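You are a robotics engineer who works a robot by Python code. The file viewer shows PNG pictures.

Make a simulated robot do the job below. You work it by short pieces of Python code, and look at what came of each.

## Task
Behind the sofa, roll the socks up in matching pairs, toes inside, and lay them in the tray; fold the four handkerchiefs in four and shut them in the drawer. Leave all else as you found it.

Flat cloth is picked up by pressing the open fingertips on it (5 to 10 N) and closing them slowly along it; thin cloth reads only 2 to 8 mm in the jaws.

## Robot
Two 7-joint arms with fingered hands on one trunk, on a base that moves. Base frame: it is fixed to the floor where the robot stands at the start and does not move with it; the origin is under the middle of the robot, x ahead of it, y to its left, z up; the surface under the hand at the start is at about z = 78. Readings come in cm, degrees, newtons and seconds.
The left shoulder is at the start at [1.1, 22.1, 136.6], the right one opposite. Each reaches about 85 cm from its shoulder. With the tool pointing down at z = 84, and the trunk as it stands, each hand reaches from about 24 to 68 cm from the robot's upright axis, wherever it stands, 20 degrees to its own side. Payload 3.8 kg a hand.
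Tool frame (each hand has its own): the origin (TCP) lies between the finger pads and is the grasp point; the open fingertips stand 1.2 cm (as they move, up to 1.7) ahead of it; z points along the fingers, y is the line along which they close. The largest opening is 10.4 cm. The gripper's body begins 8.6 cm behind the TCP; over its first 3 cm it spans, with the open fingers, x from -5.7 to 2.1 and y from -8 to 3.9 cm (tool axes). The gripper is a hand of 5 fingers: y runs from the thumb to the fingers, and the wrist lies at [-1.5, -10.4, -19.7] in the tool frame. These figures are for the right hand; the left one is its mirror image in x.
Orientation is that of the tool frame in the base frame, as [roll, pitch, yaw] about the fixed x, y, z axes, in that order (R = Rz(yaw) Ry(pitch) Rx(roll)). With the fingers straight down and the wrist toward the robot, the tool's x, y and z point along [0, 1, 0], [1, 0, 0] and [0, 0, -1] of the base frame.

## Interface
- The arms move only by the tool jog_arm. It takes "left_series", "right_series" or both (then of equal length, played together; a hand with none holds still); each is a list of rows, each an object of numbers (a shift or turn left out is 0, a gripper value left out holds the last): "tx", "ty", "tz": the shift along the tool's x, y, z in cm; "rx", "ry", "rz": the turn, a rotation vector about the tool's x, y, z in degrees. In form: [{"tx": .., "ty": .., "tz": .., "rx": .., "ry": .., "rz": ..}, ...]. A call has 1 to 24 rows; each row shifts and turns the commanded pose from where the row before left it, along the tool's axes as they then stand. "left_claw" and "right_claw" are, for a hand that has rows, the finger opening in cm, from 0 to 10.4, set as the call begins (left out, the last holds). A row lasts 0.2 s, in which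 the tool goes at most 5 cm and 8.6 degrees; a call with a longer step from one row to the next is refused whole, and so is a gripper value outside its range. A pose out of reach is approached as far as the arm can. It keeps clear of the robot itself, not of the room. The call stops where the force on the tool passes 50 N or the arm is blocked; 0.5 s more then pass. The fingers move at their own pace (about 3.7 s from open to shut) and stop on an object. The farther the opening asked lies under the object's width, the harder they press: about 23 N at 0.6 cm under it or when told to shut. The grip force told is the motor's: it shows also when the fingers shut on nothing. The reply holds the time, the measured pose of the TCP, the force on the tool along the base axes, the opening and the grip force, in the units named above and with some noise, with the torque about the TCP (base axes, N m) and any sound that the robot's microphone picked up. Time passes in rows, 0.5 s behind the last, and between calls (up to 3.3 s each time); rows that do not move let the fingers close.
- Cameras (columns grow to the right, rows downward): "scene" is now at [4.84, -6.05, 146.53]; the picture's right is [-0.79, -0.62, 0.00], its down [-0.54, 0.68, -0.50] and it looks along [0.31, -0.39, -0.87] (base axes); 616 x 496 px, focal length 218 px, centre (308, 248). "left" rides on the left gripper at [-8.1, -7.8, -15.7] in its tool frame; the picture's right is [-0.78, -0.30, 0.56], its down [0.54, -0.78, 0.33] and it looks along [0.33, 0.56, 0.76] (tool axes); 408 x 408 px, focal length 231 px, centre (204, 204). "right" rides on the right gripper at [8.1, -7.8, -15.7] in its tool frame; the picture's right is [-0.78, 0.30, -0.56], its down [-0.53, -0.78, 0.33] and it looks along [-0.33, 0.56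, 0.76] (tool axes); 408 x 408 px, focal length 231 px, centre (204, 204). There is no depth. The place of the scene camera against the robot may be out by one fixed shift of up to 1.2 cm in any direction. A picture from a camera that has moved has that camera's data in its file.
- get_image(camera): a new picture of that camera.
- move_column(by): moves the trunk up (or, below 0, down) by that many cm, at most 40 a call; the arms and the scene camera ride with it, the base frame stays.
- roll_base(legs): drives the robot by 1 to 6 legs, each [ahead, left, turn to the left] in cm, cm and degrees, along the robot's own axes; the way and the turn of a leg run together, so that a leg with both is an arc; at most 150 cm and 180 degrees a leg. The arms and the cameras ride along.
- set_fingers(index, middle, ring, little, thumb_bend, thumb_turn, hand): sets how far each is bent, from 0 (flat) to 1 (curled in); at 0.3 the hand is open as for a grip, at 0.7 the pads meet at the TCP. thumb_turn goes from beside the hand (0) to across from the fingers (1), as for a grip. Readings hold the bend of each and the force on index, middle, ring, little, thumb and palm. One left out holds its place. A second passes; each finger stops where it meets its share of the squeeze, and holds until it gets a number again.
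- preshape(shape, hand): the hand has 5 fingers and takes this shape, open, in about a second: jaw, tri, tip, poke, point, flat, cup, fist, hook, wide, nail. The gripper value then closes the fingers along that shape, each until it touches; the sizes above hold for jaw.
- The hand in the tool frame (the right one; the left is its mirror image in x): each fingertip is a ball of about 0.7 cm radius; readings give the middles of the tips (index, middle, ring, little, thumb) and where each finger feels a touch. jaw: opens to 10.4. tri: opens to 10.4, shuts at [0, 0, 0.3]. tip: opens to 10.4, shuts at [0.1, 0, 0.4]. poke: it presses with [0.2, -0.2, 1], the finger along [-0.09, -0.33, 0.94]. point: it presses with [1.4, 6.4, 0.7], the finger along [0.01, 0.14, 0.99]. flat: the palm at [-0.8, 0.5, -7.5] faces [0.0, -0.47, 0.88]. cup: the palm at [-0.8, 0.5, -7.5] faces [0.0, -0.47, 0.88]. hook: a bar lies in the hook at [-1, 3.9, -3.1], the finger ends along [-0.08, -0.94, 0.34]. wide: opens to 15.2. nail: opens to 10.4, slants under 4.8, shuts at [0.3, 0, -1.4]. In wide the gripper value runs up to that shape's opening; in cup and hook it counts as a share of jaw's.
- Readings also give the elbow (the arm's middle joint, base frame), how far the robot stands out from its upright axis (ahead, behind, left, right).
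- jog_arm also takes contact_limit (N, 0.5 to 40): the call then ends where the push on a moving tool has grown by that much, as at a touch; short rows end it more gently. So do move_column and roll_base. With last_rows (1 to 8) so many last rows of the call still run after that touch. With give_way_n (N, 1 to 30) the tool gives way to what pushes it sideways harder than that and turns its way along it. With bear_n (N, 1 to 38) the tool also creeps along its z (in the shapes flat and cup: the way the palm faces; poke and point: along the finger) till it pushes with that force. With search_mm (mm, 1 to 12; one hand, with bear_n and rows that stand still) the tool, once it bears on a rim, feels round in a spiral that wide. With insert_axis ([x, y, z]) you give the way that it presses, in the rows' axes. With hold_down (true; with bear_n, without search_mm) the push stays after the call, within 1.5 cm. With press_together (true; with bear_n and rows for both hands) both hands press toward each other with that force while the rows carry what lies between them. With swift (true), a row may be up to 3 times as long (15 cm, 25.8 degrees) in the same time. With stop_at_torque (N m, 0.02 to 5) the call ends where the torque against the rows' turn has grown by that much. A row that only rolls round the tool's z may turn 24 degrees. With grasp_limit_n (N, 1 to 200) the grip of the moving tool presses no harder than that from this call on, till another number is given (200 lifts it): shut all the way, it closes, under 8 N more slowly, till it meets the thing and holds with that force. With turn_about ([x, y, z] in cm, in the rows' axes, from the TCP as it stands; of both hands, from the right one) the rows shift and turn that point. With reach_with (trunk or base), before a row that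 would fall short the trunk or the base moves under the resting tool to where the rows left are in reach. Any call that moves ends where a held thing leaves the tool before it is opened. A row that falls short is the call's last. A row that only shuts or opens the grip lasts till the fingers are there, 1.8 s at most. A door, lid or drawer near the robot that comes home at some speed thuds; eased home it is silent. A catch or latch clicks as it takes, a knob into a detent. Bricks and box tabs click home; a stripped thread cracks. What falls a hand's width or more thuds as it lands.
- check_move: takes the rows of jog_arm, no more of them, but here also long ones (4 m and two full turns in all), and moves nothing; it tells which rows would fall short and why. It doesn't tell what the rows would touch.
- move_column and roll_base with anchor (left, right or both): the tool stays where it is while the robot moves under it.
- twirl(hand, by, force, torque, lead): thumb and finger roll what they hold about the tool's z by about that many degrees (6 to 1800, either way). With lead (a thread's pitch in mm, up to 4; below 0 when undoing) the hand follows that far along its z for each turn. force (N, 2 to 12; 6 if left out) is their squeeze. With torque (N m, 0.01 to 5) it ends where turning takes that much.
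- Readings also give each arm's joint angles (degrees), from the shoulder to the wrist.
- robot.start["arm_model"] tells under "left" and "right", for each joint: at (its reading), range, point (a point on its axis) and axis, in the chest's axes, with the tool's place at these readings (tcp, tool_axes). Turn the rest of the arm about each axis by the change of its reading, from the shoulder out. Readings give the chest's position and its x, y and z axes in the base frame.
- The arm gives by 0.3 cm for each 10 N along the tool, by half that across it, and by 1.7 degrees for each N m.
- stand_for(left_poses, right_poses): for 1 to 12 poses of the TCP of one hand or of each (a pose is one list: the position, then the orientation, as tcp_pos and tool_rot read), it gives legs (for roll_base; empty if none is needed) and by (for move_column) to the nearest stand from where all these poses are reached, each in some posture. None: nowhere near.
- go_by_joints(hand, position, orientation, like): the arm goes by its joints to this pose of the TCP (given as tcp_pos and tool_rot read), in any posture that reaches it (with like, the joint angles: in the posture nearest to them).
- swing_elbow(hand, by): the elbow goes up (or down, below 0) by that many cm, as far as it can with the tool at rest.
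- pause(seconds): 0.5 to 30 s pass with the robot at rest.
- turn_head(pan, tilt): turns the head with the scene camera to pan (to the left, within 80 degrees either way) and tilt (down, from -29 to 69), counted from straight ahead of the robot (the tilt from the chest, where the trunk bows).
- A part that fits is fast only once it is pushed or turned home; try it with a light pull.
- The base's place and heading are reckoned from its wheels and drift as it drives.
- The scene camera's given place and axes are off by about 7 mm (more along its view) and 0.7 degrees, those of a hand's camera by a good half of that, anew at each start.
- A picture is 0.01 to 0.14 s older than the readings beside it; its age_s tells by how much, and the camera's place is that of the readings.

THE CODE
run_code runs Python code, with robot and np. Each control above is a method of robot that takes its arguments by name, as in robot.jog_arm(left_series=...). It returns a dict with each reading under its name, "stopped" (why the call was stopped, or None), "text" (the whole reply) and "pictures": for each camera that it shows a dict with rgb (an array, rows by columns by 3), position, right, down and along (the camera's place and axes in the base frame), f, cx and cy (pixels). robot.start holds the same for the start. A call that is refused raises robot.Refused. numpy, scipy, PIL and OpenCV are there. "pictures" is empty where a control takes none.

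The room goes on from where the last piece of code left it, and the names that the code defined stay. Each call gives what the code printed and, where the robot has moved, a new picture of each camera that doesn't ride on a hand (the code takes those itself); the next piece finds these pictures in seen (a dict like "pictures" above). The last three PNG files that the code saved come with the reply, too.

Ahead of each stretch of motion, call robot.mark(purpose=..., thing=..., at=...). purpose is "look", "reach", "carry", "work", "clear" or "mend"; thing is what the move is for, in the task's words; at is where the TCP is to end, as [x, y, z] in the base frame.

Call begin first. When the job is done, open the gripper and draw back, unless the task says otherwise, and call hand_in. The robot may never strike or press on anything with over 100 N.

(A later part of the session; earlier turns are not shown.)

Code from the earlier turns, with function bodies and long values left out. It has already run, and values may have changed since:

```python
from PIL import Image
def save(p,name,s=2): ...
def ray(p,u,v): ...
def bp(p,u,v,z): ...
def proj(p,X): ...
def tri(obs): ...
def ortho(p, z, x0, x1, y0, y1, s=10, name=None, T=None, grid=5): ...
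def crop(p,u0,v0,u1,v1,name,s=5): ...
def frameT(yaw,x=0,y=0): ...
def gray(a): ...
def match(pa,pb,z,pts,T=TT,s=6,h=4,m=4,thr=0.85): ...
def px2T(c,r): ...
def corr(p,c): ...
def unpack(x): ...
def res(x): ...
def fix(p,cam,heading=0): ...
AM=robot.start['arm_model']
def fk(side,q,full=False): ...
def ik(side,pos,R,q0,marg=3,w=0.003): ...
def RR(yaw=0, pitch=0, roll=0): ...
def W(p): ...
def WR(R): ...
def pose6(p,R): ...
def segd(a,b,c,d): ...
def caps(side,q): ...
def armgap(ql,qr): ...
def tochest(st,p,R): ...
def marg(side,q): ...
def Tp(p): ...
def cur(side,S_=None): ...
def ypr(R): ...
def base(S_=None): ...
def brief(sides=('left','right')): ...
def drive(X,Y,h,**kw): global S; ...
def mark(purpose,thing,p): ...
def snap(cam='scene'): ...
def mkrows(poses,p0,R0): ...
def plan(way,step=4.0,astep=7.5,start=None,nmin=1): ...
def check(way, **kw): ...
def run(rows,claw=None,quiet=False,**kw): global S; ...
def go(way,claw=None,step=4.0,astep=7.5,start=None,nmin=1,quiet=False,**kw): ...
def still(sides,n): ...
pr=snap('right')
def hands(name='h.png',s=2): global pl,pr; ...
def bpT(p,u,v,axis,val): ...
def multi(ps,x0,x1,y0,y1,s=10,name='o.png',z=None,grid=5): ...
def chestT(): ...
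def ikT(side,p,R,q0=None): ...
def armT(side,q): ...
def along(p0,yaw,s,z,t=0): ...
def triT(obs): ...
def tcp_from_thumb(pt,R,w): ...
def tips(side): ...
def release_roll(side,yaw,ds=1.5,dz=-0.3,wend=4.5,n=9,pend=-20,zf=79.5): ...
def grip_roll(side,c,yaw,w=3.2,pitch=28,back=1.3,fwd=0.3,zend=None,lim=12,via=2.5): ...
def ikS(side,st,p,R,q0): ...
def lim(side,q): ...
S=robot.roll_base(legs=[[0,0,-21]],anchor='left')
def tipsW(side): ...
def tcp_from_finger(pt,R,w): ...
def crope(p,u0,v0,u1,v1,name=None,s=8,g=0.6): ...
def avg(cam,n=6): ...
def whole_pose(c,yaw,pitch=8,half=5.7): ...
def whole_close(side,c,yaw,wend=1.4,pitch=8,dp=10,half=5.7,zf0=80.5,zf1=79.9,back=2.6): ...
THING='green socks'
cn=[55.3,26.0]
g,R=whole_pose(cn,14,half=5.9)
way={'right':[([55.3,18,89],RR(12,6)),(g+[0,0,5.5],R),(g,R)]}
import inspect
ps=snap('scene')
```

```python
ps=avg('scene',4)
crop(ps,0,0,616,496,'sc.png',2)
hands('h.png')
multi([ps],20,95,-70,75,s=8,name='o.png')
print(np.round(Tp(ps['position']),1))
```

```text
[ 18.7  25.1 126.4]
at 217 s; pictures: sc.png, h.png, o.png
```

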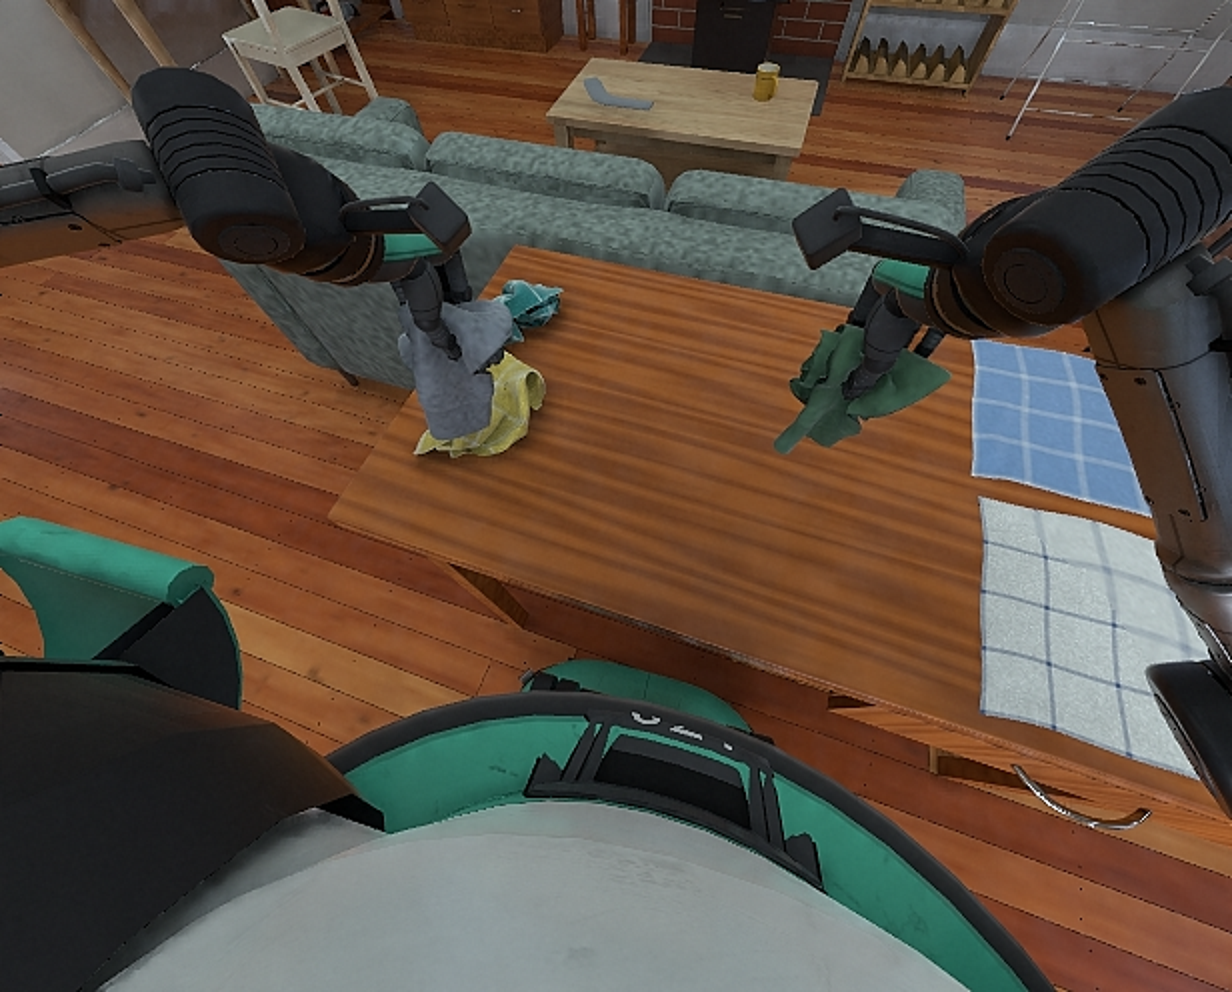

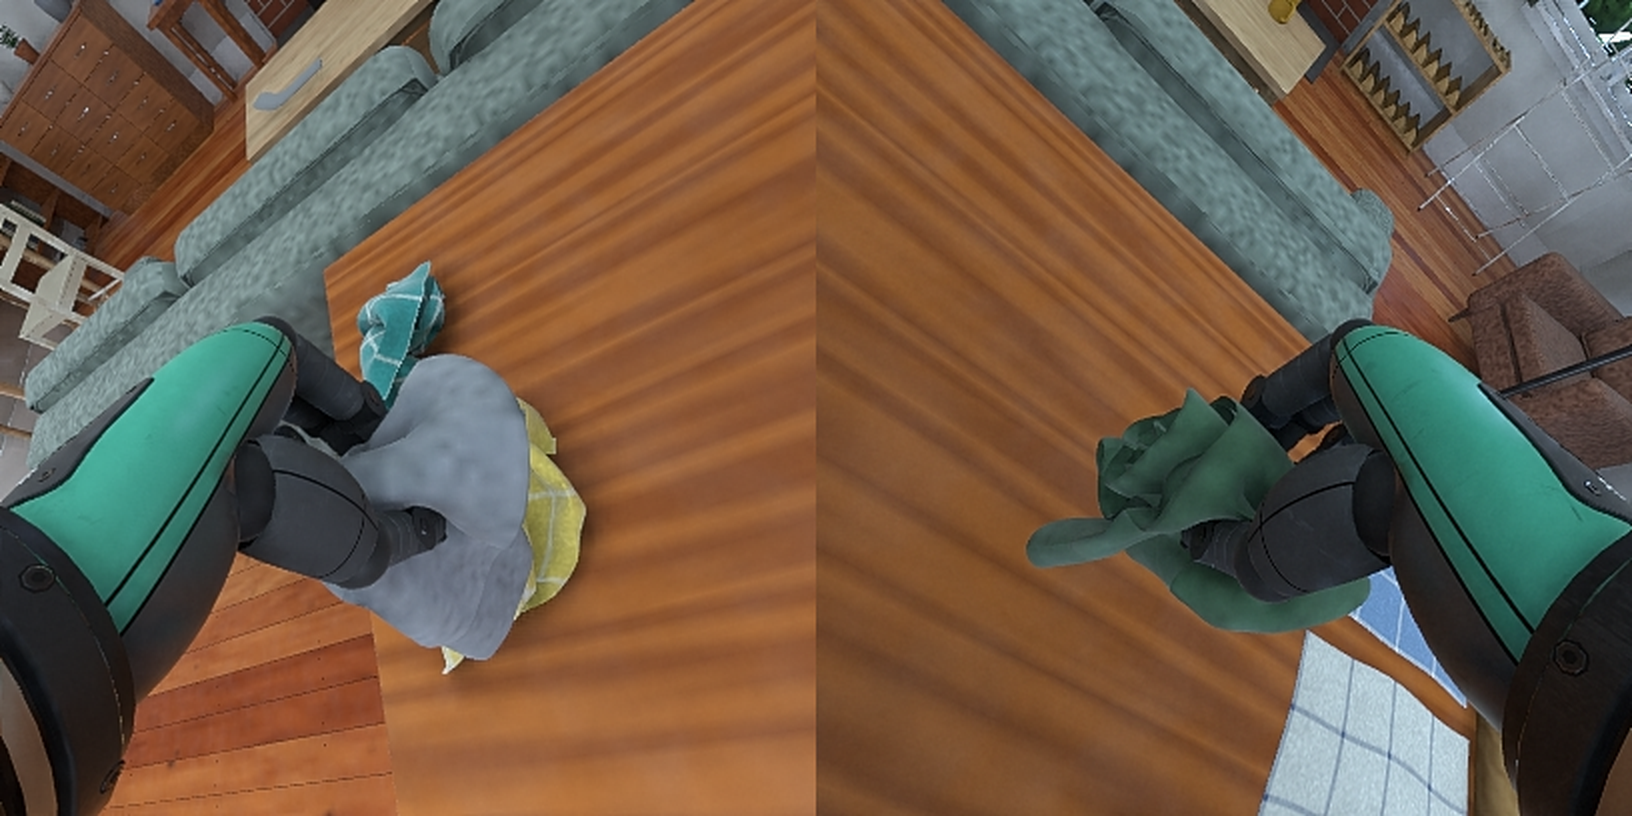

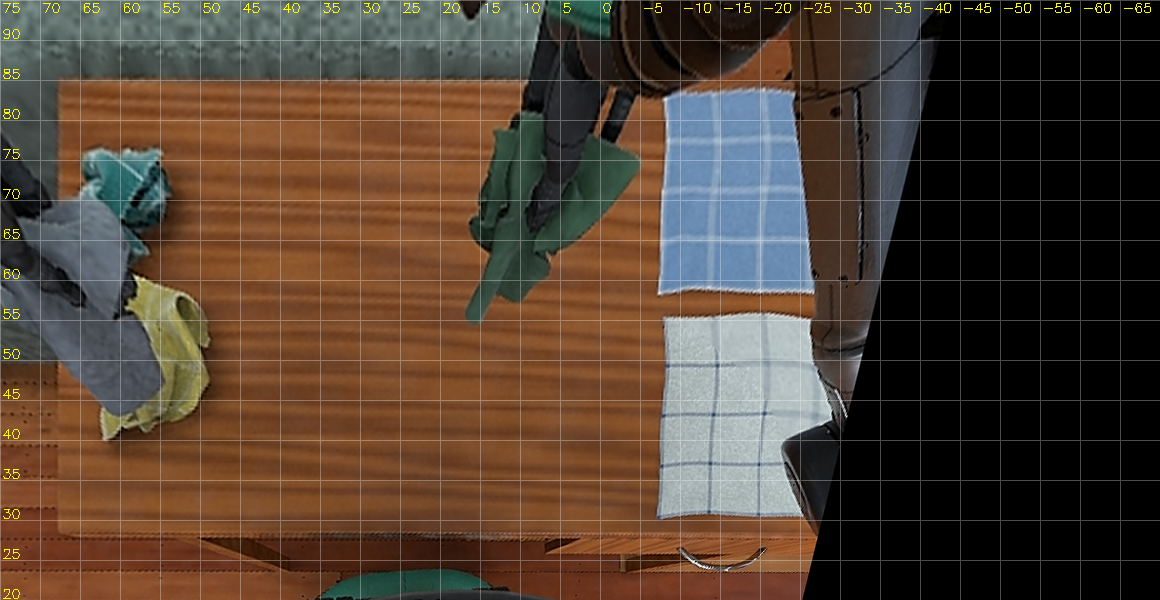

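```python
p0=robot.start['pictures']
print(p0.keys())
crop(p0['scene'],0,0,616,496,'sc0.png',2)
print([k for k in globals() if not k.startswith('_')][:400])
print(S['text'])
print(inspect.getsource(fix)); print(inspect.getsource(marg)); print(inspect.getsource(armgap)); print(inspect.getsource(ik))
```

```text
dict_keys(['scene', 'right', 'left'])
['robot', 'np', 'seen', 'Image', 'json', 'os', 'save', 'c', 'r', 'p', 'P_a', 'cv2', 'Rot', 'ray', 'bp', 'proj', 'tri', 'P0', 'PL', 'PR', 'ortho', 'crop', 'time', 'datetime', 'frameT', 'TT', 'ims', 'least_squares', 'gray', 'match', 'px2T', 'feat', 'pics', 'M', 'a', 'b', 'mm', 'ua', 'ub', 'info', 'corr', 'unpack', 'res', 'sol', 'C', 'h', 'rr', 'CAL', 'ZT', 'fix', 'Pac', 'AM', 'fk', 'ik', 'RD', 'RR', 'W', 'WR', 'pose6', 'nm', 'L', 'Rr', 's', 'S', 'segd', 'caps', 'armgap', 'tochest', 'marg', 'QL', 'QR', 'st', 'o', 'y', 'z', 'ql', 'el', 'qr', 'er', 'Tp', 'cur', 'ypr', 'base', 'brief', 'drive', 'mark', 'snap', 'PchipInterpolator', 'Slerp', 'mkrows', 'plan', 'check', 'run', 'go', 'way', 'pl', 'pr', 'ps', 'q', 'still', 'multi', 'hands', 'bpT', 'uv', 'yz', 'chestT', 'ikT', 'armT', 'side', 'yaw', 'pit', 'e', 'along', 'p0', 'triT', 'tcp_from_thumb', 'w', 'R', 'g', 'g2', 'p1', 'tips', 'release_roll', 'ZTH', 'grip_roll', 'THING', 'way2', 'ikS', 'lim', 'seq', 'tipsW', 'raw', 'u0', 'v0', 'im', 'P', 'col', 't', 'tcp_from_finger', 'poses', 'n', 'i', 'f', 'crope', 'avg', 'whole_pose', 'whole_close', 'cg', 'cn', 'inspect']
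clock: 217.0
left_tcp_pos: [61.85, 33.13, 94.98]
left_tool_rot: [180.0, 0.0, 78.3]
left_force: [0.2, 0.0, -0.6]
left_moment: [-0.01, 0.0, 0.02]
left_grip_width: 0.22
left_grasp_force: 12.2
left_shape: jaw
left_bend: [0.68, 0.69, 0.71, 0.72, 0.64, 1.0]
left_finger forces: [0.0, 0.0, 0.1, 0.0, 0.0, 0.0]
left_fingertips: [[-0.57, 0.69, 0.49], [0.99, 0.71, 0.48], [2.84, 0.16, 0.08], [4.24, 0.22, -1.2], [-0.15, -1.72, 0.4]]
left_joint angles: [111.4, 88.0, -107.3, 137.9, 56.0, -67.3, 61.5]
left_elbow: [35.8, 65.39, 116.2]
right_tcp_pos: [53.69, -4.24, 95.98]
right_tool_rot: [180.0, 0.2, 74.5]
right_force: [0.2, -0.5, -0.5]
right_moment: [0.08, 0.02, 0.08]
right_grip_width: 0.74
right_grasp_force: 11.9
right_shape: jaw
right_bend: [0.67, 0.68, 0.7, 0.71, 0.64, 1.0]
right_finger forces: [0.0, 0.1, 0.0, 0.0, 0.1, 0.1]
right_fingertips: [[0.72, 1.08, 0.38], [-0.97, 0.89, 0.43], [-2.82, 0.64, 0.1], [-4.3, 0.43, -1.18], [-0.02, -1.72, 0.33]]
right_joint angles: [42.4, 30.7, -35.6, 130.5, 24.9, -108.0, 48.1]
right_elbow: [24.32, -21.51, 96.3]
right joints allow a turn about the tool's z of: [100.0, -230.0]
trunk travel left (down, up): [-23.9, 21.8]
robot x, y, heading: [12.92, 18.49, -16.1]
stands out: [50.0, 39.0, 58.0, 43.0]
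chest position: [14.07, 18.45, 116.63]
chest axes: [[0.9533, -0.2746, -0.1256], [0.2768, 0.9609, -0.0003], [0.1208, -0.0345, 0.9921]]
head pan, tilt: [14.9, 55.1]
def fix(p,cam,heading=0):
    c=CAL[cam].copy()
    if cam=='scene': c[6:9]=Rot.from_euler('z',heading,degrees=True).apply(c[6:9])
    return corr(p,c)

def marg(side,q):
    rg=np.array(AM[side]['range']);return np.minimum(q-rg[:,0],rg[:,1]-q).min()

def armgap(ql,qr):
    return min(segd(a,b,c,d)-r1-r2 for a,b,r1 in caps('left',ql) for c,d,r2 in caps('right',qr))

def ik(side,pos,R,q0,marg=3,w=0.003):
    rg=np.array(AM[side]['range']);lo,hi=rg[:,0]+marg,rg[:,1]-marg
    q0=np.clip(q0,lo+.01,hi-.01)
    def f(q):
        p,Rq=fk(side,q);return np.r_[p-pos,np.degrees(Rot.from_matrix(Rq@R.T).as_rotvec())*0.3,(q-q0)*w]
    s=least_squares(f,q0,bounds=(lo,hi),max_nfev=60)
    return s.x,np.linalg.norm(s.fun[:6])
at 217 s; pictures: sc0.png
```

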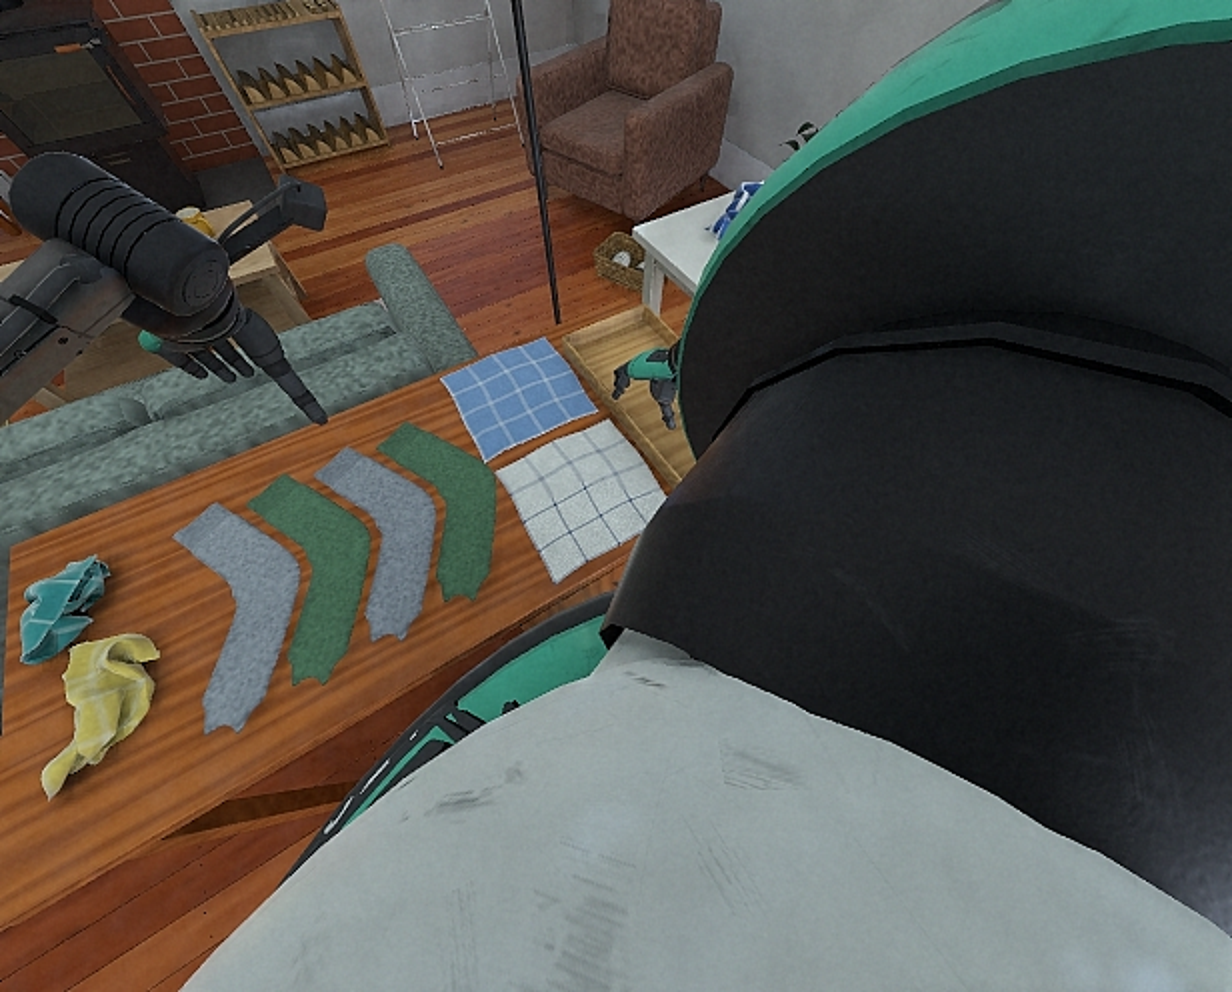

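```python
im=Image.fromarray(np.hstack([p0['left']['rgb'],p0['right']['rgb']]).astype('uint8')) if isinstance(p0,dict) else None
im.resize((im.width*2,im.height*2),Image.LANCZOS).save('h0.png')
print(AM['left']['range']);print(AM['right']['range'])
for st in [(6,-20,-25),(4,-22,-20),(6,-25,-15),(4,-18,-30),(2,-25,-25)]:
    print(st)
    for side,pts in (('right',[((52,-45,92),0,0),((42,-45,81),0,-25)]),('left',[((70,-45,92),0,0),((60,-45,81),0,-25)])):
        q=S[side+'_joint angles']
        for p_,yw,pt in pts:
            q,e=ikS(side,st,p_,RR(yw,pt),q);print('  ',side,p_,round(e,2),np.round(q).astype(int),round(marg(side,q)))
```

```text
[[-66.0, 170.0], [-23.0, 147.0], [-147.0, 147.0], [2.0, 144.0], [-164.0, 164.0], [-115.0, 115.0], [-172.0, 172.0]]
[[-66.0, 170.0], [-23.0, 147.0], [-147.0, 147.0], [2.0, 144.0], [-164.0, 164.0], [-115.0, 115.0], [-172.0, 172.0]]
(6, -20, -25)
   right (52, -45, 92) 0.0 [ 48  23 -41 110  32 -88  25] 27
   right (42, -45, 81) 0.0 [ 40  26 -45 107  38 -98  25] 17
   left (70, -45, 92) 0.01 [  98    8 -101   56   60  -73   81] 31
   left (60, -45, 81) 0.0 [ 86   6 -95  52  73 -75  75] 29
(4, -22, -20)
   right (52, -45, 92) 0.0 [ 47  25 -40 110  30 -88  28] 27
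   right (42, -45, 81) 0.0 [ 39  27 -44 107  37 -99  29] 16
   left (70, -45, 92) 0.01 [  97    0 -100   45   61  -69   74] 23
   left (60, -45, 81) 0.0 [ 85  -2 -94  40  74 -73  66] 21
(6, -25, -15)
   right (52, -45, 92) 0.0 [ 43  29 -38 119  29 -92  35] 23
   right (42, -45, 81) 0.0 [  33   32  -42  116   36 -101   35] 14
   left (70, -45, 92) 0.01 [  98    1 -100   54   60  -70   76] 24
   left (60, -45, 81) 0.0 [ 86  -1 -96  50  73 -74  69] 22
(4, -18, -30)
   right (52, -45, 92) 0.0 [ 53  16 -43  99  33 -84  19] 31
   right (42, -45, 81) 0.0 [ 46  20 -48  96  38 -97  19] 18
   left (70, -45, 92) 0.01 [  98   10 -101   52   60  -72   79] 33
   left (60, -45, 81) 0.0 [ 86   8 -95  47  74 -74  73] 31
(2, -25, -25)
   right (52, -45, 92) 0.0 [ 53  13 -46 100  27 -87  28] 28
   right (42, -45, 81) 0.0 [ 45  16 -50  98  34 -99  28] 16
   left (70, -45, 92) 0.01 [  98   15 -101   58   60  -70   77] 38
   left (60, -45, 81) 0.0 [ 87  14 -96  55  75 -73  70] 37
at 217 s; pictures: h0.png
```

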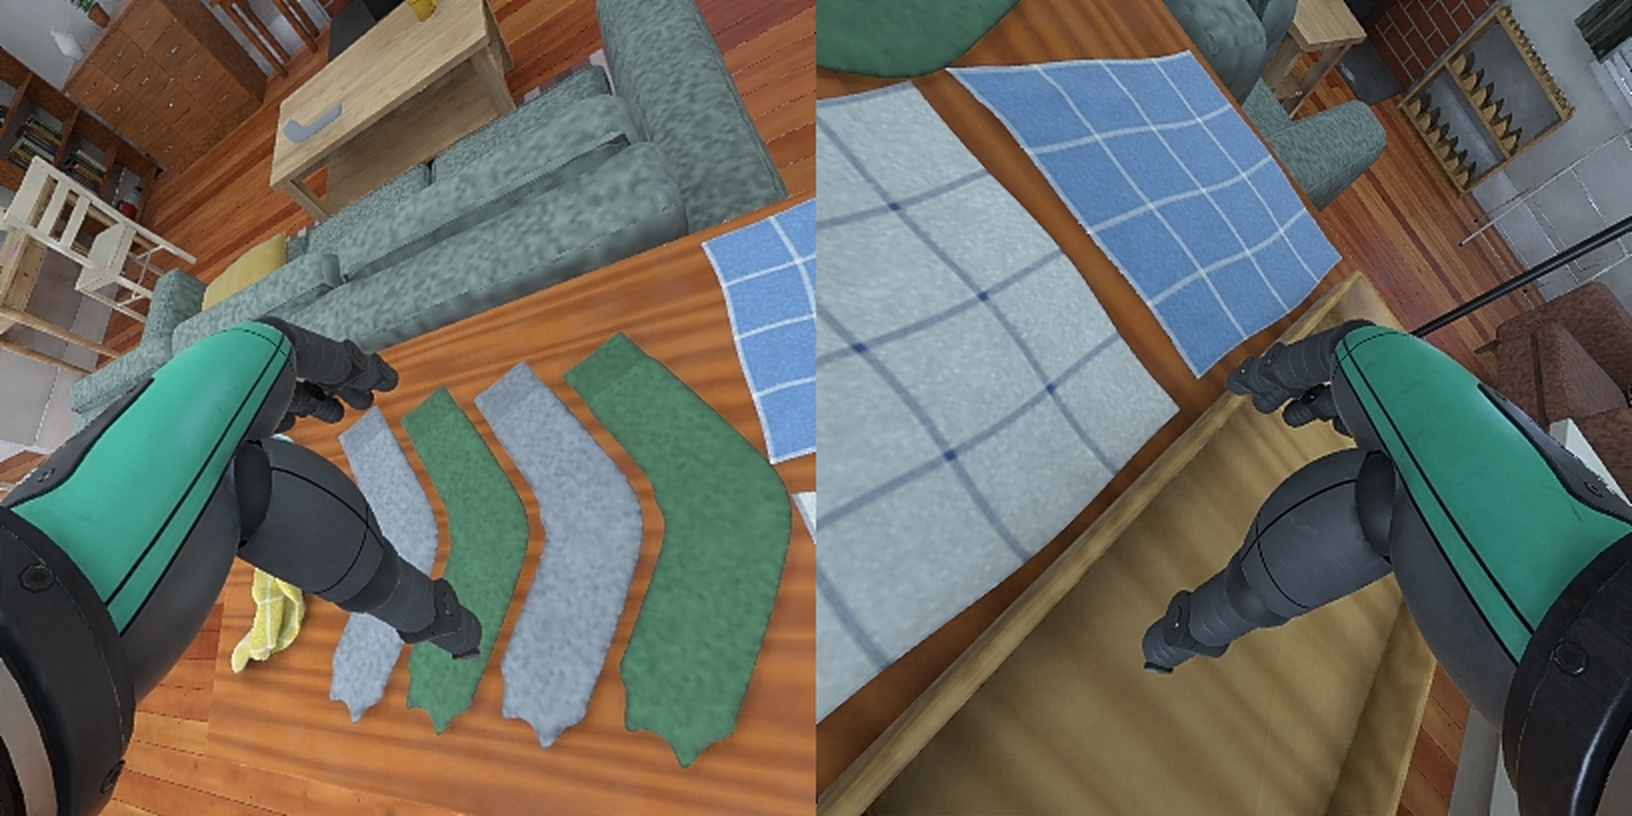

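```python
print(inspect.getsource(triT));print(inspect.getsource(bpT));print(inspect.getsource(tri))
ps0=fix(p0['scene'],'scene',0);pr0=fix(p0['right'],'right')
crop(p0['scene'],270,80,390,260,'a.png',6);crop(p0['right'],240,120,408,408,'b.png',4)
for z in (45,55,65,75):
    print(z,np.round(bpT(ps0,(316,115),z),1),np.round(bpT(ps0,(348,145),z),1),np.round(bpT(pr0,(374.5,211),z),1),np.round(bpT(pr0,(328,360),z),1))
```

```text
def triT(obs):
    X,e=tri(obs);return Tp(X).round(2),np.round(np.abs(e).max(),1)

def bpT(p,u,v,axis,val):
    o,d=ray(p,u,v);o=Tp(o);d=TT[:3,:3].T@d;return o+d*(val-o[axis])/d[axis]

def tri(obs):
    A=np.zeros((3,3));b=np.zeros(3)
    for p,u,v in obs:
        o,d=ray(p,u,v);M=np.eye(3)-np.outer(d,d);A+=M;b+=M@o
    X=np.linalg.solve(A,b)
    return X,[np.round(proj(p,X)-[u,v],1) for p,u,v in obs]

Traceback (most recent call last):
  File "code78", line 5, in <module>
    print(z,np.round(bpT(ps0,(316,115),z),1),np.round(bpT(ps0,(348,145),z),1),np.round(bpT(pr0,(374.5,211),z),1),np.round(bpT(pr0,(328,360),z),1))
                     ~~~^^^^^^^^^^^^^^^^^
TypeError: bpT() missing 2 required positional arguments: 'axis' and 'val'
at 217 s; pictures: a.png, b.png
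```

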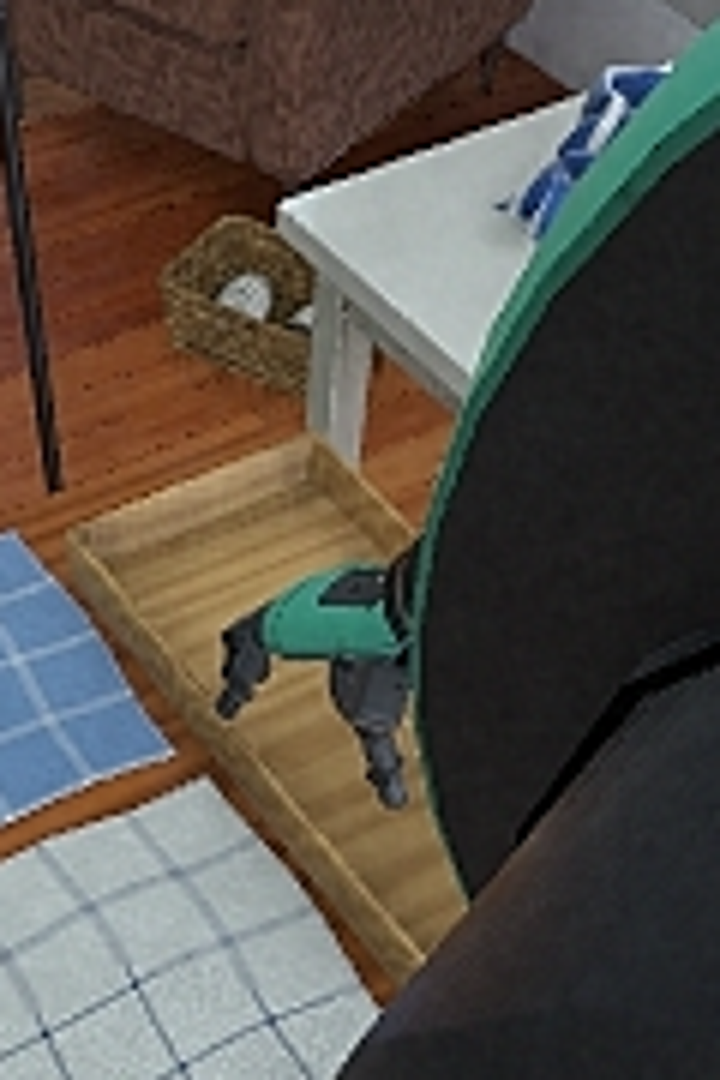

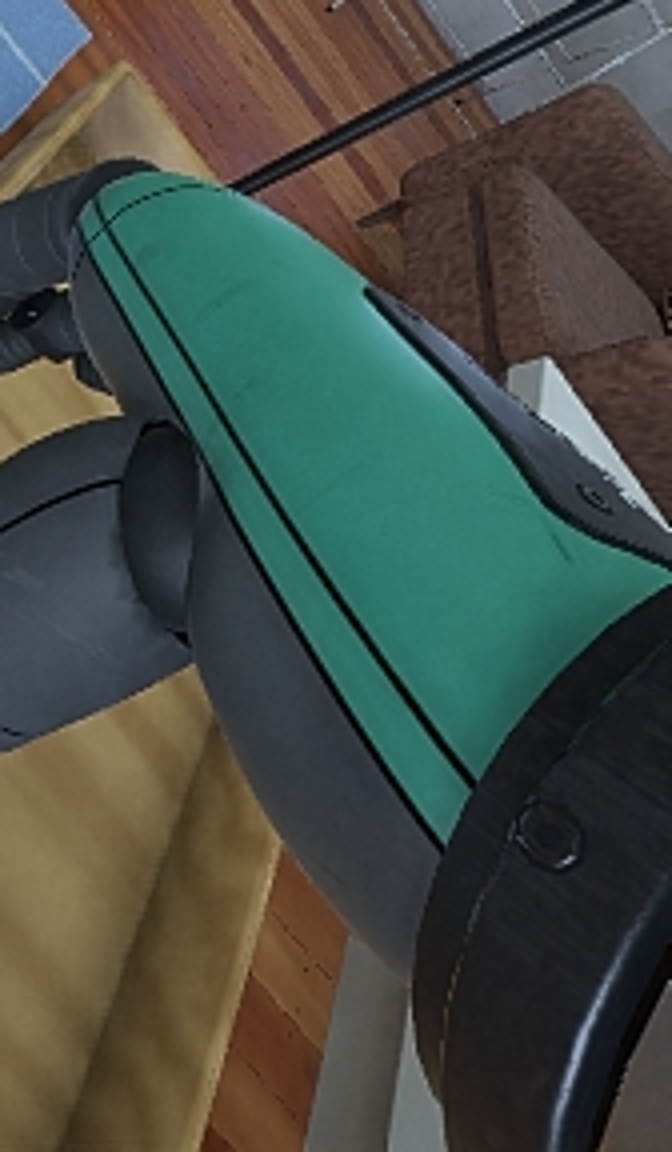

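```python
print('side table corner',triT([(ps0,270+280/6,80+205/6),(pr0,240+545/4,120+358/4)]))
print('tray far-left top',triT([(ps0,270+68/6,80+535/6),(pr0,240+125/4,120+62/4)]))
for nm,(u,v) in dict(fl=(68,535),fr=(312,435),l2=(380,1000)).items():
    print(nm,[np.round(bpT(ps0,270+u/6,80+v/6,2,z),1) for z in (82,83,84)])
for st in [(6,-20,0),(6,-20,-10),(8,-22,-5),(8,-24,0),(6,-24,-8)]:
    print(st)
    for side,pts in (('right',[((52,-45,92),0,0),((42,-45,81),0,-25)]),('left',[((68,-45,92),-10,0),((58,-45,81),-10,-25)]),('left',[((52,-45,92),-10,0),((42,-45,81),-10,-25)]),('right',[((70,-45,92),0,0),((61,-45,81),0,-25)])):
        q=S[side+'_joint angles']
        for p_,yw,pt in pts:
            q,e=ikS(side,st,p_,RR(yw,pt),q);print('  ',side,p_,round(e,2),np.round(q).astype(int),lim(side,q))
```

```text
side table corner (array([110.64, -75.57,  76.41]), np.float64(0.2))
tray far-left top (array([ 76.52, -34.62,  81.38]), np.float64(0.7))
fl [array([ 75.7, -34.2,  82. ]), array([ 74.7, -33.7,  83. ]), array([ 73.6, -33.2,  84. ])]
fr [array([ 75.6, -55.1,  82. ]), array([ 74.5, -54.3,  83. ]), array([ 73.5, -53.5,  84. ])]
l2 [array([ 32.7, -30.9,  82. ]), array([ 32.3, -30.5,  83. ]), array([ 31.9, -30. ,  84. ])]
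(6, -20, 0)
   right (52, -45, 92) 0.0 [ 16  45  -6 131  35 -90  32] 13j4
   right (42, -45, 81) 0.0 [  5  46 -10 128  41 -97  32] 16j4
   left (68, -45, 92) 3.06 [ 90 -20 -90  41  51 -58  61] 3j2
   left (58, -45, 81) 4.03 [ 80 -20 -90  42  63 -65  57] 3j2
   left (52, -45, 92) 0.01 [ 98 -18 -99  71  57 -76  85] 5j2
   left (42, -45, 81) 0.39 [ 74 -20 -90  64  55 -84  76] 3j2
   right (70, -45, 92) 0.0 [ 52  34 -28  88  34 -80  22] 35j6
   right (61, -45, 81) 0.0 [ 46  33 -31  82  40 -92  21] 23j6
(6, -20, -10)
   right (52, -45, 92) 0.0 [ 34  41 -26 123  35 -89  32] 21j4
   right (42, -45, 81) 0.0 [ 25  43 -30 120  42 -97  32] 18j6
   left (68, -45, 92) 0.02 [ 95 -17 -98  35  64 -63  61] 6j2
   left (58, -45, 81) 0.78 [ 82 -20 -90  29  69 -71  53] 3j2
   left (52, -45, 92) 0.0 [ 99  -5 -99  81  56 -80  92] 18j2
   left (42, -45, 81) 0.0 [ 85  -9 -99  73  68 -79  87] 14j2
   right (70, -45, 92) 0.0 [ 61  20 -36  76  31 -77  18] 38j6
   right (61, -45, 81) 0.0 [ 55  19 -38  69  37 -90  16] 25j6
(8, -22, -5)
   right (52, -45, 92) 0.0 [ 25  45 -20 132  34 -91  37] 12j4
   right (42, -45, 81) 0.0 [ 15  47 -24 128  41 -97  38] 16j4
   left (68, -45, 92) 0.01 [ 96 -17 -99  42  62 -64  64] 6j2
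   left (58, -45, 81) 0.64 [ 81 -20 -90  37  67 -73  55] 3j2
   left (52, -45, 92) 0.0 [ 99  -7 -99  85  55 -81  93] 16j2
   left (42, -45, 81) 0.0 [  84  -11 -100   77   67  -80   88] 12j2
   right (70, -45, 92) 0.0 [ 54  27 -33  88  31 -81  24] 34j6
   right (61, -45, 81) 0.0 [ 48  27 -36  83  38 -93  23] 22j6
(8, -24, 0)
   right (52, -45, 92) 0.0 [ 19  46 -14 136  32 -93  40] 8j4
   right (42, -45, 81) 0.0 [  7  47 -18 132  39 -98  41] 12j4
   left (68, -45, 92) 0.14 [ 92 -20 -91  41  55 -65  59] 3j2
   left (58, -45, 81) 1.24 [ 81 -20 -90  41  65 -72  55] 3j2
   left (52, -45, 92) 0.0 [ 99  -9 -99  85  55 -80  91] 14j2
   left (42, -45, 81) 0.0 [  84  -13 -100   78   67  -79   85] 10j2
   right (70, -45, 92) 0.0 [ 50  32 -30  94  31 -83  28] 32j6
   right (61, -45, 81) 0.0 [ 44  31 -33  89  39 -94  27] 21j6
(6, -24, -8)
   right (52, -45, 92) 0.0 [ 35  38 -30 125  31 -92  37] 19j4
   right (42, -45, 81) 0.0 [ 25  40 -34 122  39 -99  38] 16j6
   left (68, -45, 92) 0.01 [ 97  -8 -99  49  62 -64  64] 15j2
   left (58, -45, 81) 0.0 [ 84 -15 -95  37  74 -72  54] 8j2
   left (52, -45, 92) 0.0 [ 99   1 -99  89  55 -81  93] 24j2
   left (42, -45, 81) 0.0 [  85   -3 -100   82   67  -79   88] 20j2
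   right (70, -45, 92) 0.0 [ 60  19 -37  79  29 -79  23] 36j6
   right (61, -45, 81) 0.0 [ 54  18 -39  73  36 -91  21] 24j6
at 217 s; pictures: none, as the robot has not moved
```

```python
mark('carry','sock rolls',(47,-41,96))
S=robot.turn_head(pan=-15,tilt=55)
drive(3,-22,-10)
ps=avg('scene',3);hands('h.png');multi([ps],15,95,-70,20,s=10,name='o.png');crop(ps,0,0,616,496,'sc.png',2)
```

```text
t 222.1 stopped: None base [  3.7 -22.6  -9.8] chest [  4.5 -22.4 116.6] bow 7.2
  left [50.39 -2.62 95.03] ypr [-5.5  0.1  0.1] F [ 0.2 -0.  -0.2] w 0.22 g 12.0 ff [0.1, 0.0, 0.1, 0.1, 0.0, 0.0] q [111, 88, -107, 138, 56, -67, 62]
  right [ 46.29 -40.7   95.96] ypr [-9.3 -0.1 -0.2] F [-0.1 -0.4 -0.2] w 0.72 g 11.9 ff [0.0, 0.1, 0.1, 0.1, 0.0, 0.0] q [42, 31, -36, 130, 25, -108, 48]
at 225 s; pictures: scene, h.png, o.png, sc.png
```

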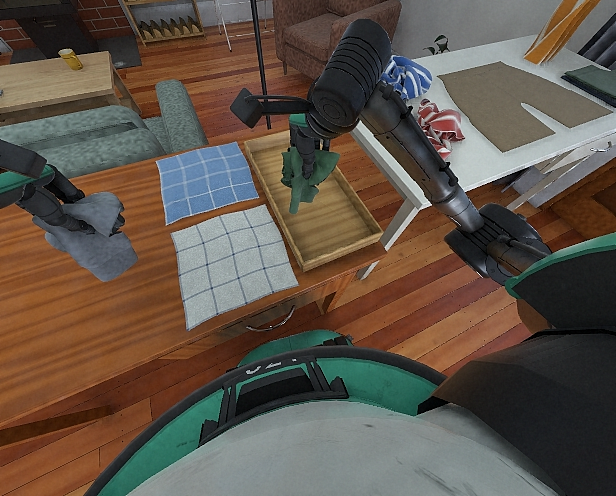

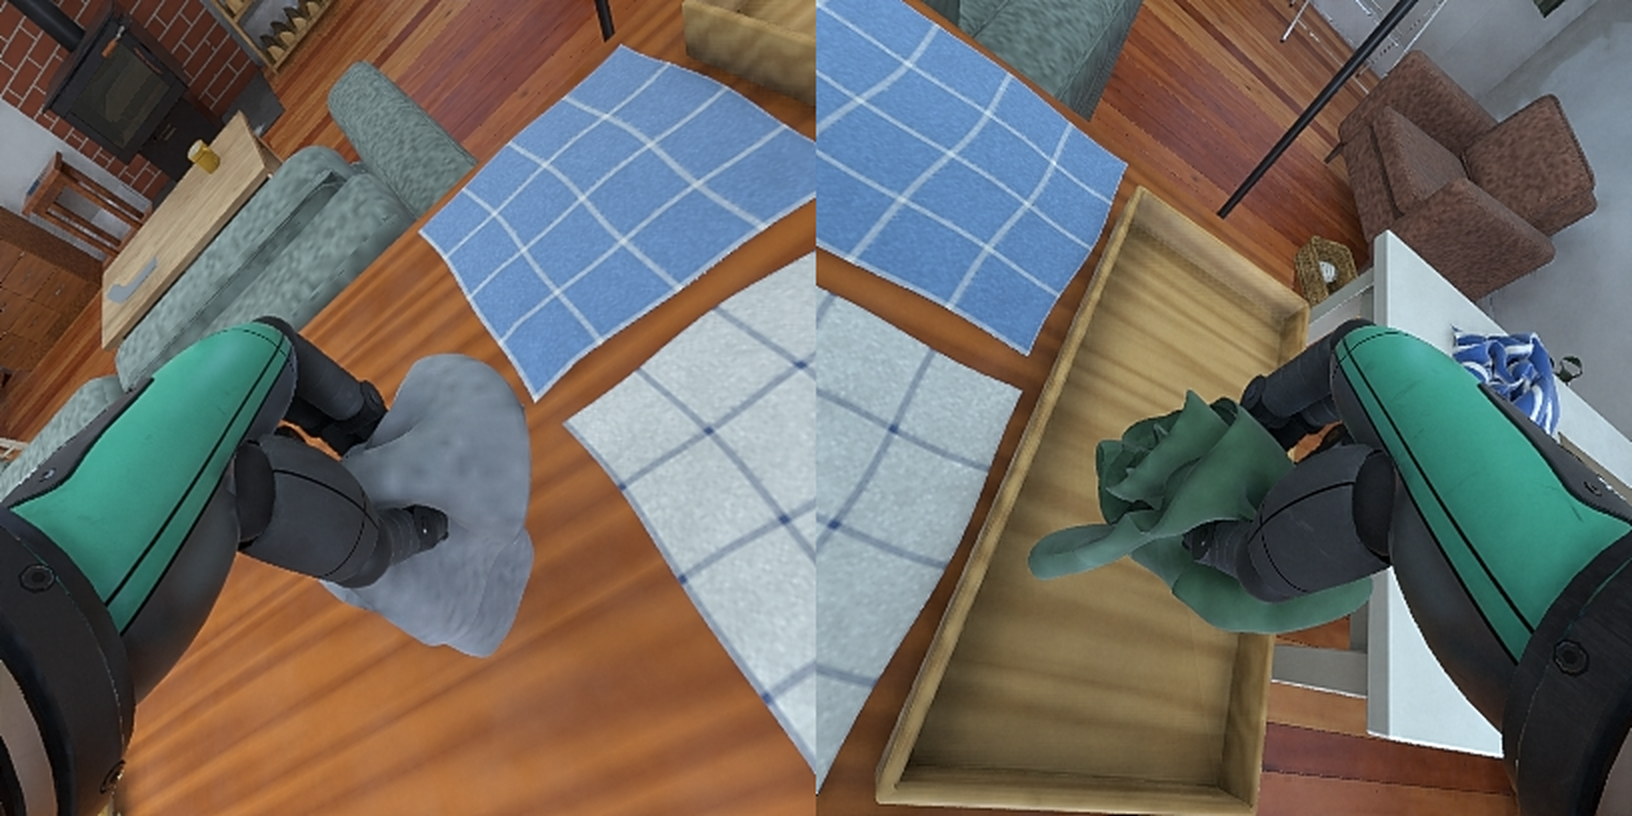

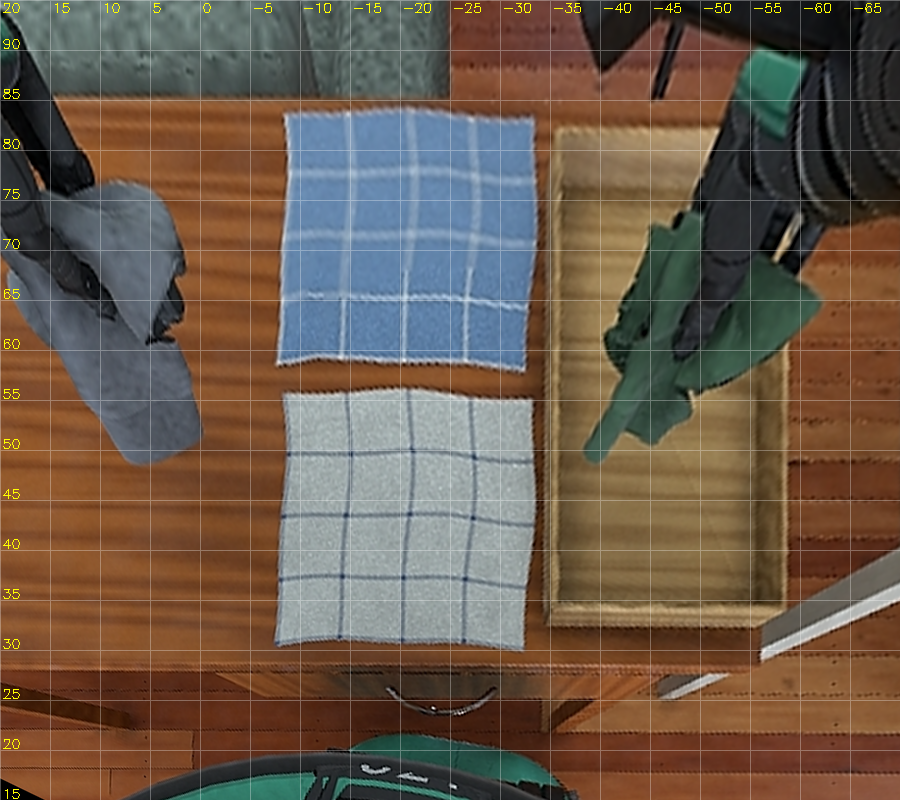

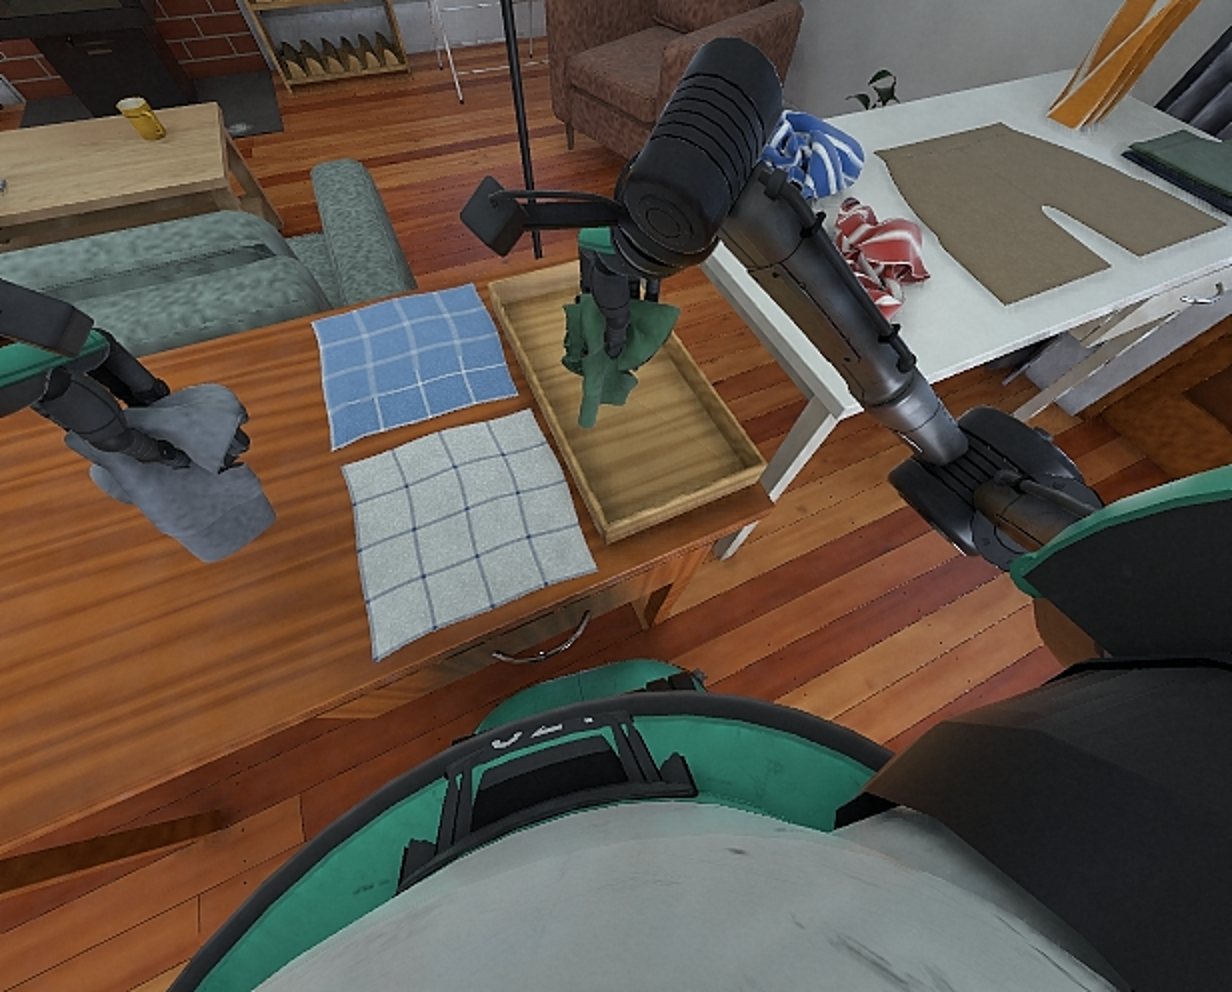

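```python
crop(ps,260,120,360,230,'a.png',8);crop(pr,90,180,300,330,'b.png',5);crop(ps,20,170,160,300,'c.png',7)
print('green tip',triT([(ps,293,213.5),(pr,(1030-816)/2,565/2)]))
print('green right corner',triT([(ps,339,153),(pr,(1370-816)/2,590/2)]))
print(tips('right').round(1));print(tips('left').round(1))
```

```text
green tip (array([ 43.19, -36.58,  86.52]), np.float64(1.0))
green right corner (array([ 44.  , -46.59,  98.79]), np.float64(0.3))
[[ 47.5 -40.2  95.6]
 [ 47.  -41.8  95.5]
 [ 46.5 -43.6  95.9]
 [ 46.  -45.   97.2]
 [ 44.6 -40.4  95.6]]
[[51.1 -3.3 94.5]
 [51.2 -1.7 94.6]
 [50.8  0.2 95. ]
 [51.   1.6 96.2]
 [48.6 -2.6 94.6]]
at 225 s; pictures: a.png, b.png, c.png
```

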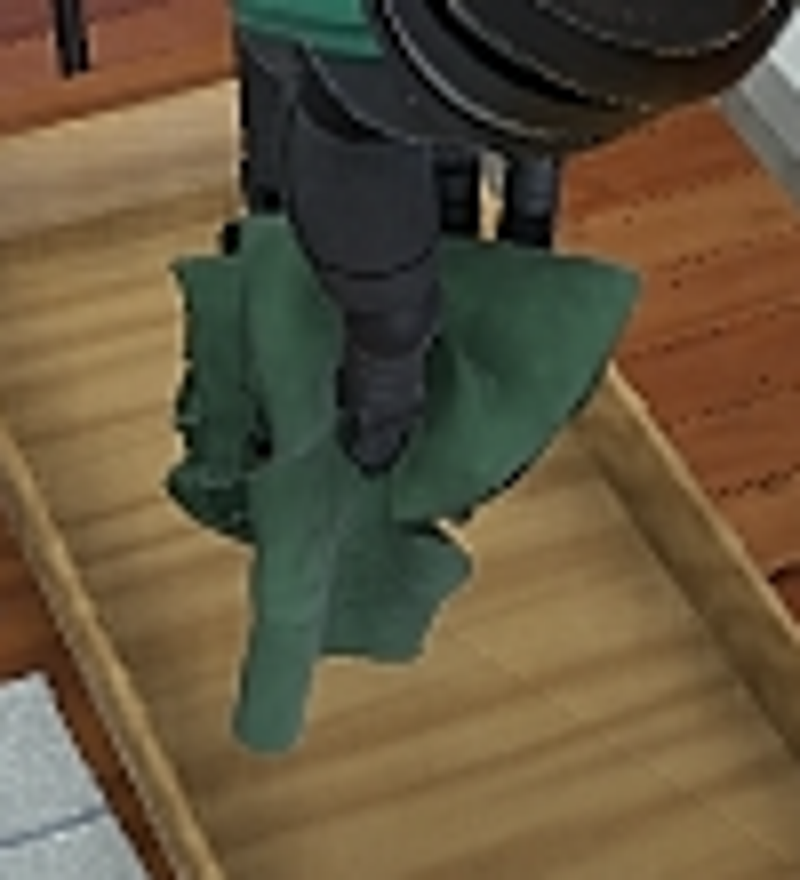

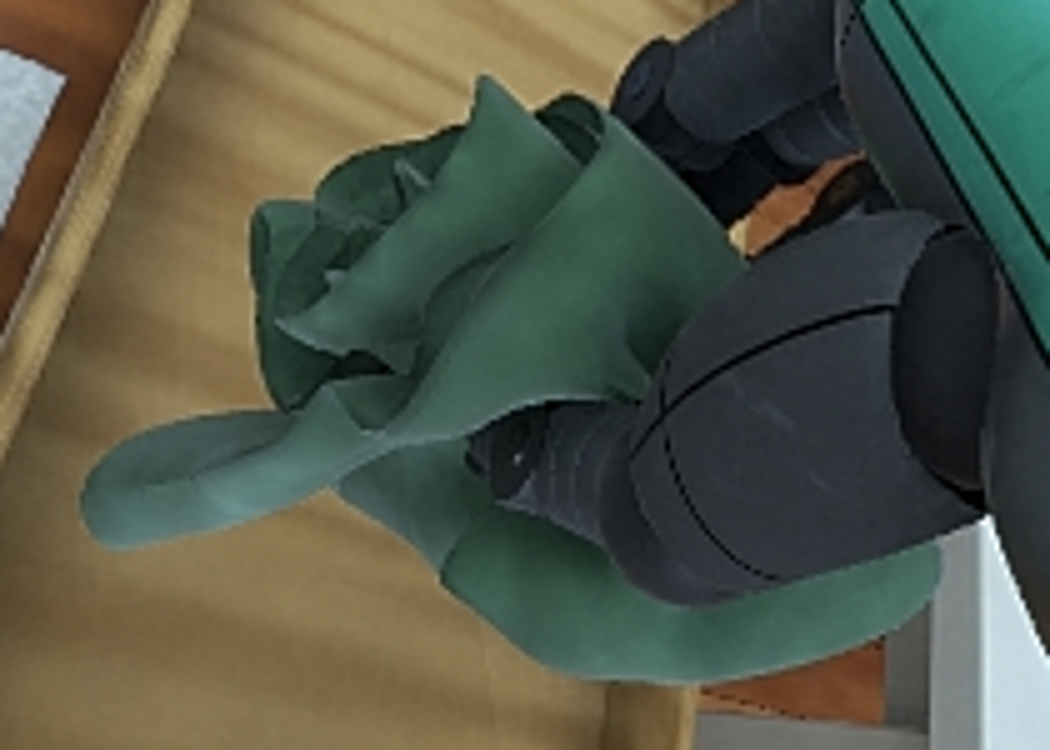

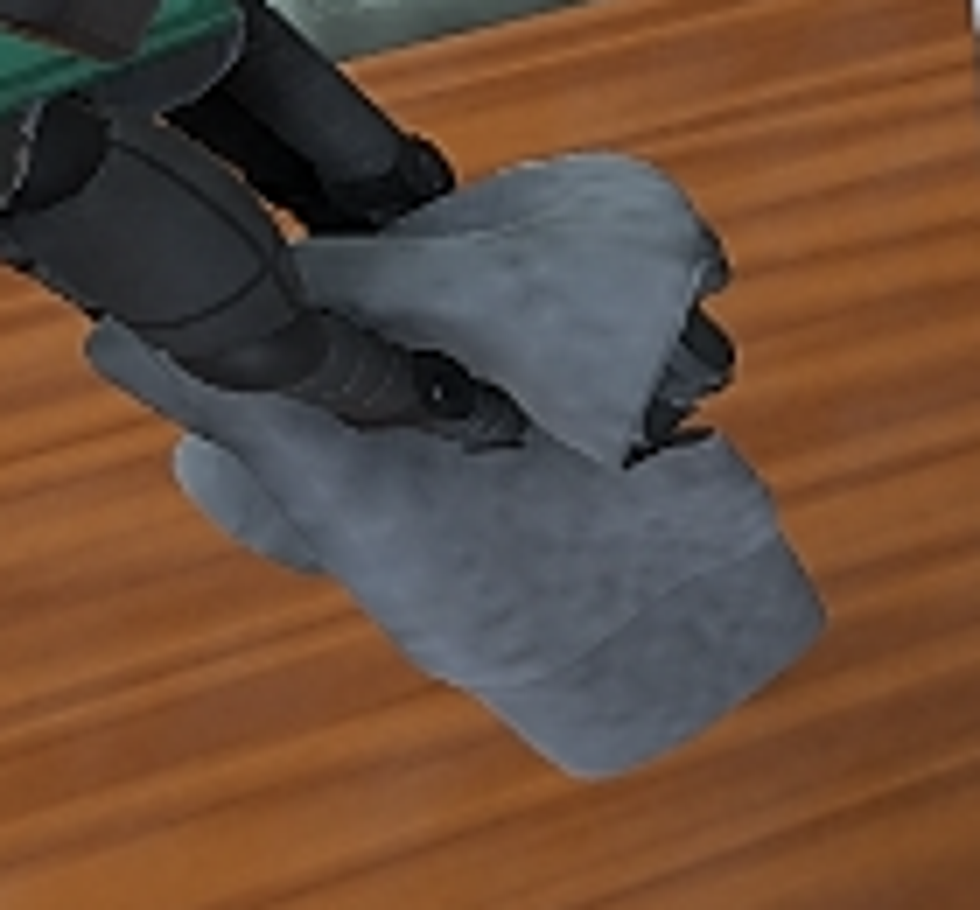

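```python
wayG={'right':[((60,-44.5,94),RR(-4,4)),((68.5,-45.5,90),RR(0,8)),((67.5,-45.5,87.6),RR(0,6)),((64,-45.5,86.3),RR(0,0)),((61,-45.5,84.2),RR(0,-12)),((59.5,-45.5,82.2),RR(0,-25))]}
q=S['right_joint angles']
for p_,R_ in wayG['right']:
    q,e=ikT('right',p_,R_,q);print(p_,round(e,2),np.round(q).astype(int),lim('right',q))
check(wayG)
```

```text
(60, -44.5, 94) 0.0 [ 51  27 -36 102  26 -86  33] 29j6
(68.5, -45.5, 90) 0.0 [ 56  21 -38  79  26 -67  23] 44j2
(67.5, -45.5, 87.6) 0.0 [ 54  21 -39  79  26 -67  23] 44j2
(64, -45.5, 86.3) 0.0 [ 52  23 -39  84  29 -74  24] 41j6
(61, -45.5, 84.2) 0.0 [ 54  21 -39  80  34 -83  22] 32j6
(59.5, -45.5, 82.2) 0.0 [ 58  16 -40  67  37 -90  18] 25j6
check: every row is in reach
right fingertips at the last pose, as now bent (base frame): [[41.6, -62.5, 81.4], [41.0, -64.0, 81.5], [40.2, -65.7, 81.9], [40.2, -67.2, 83.1], [39.1, -62.3, 82.7]]
at 226 s; pictures: scene
```

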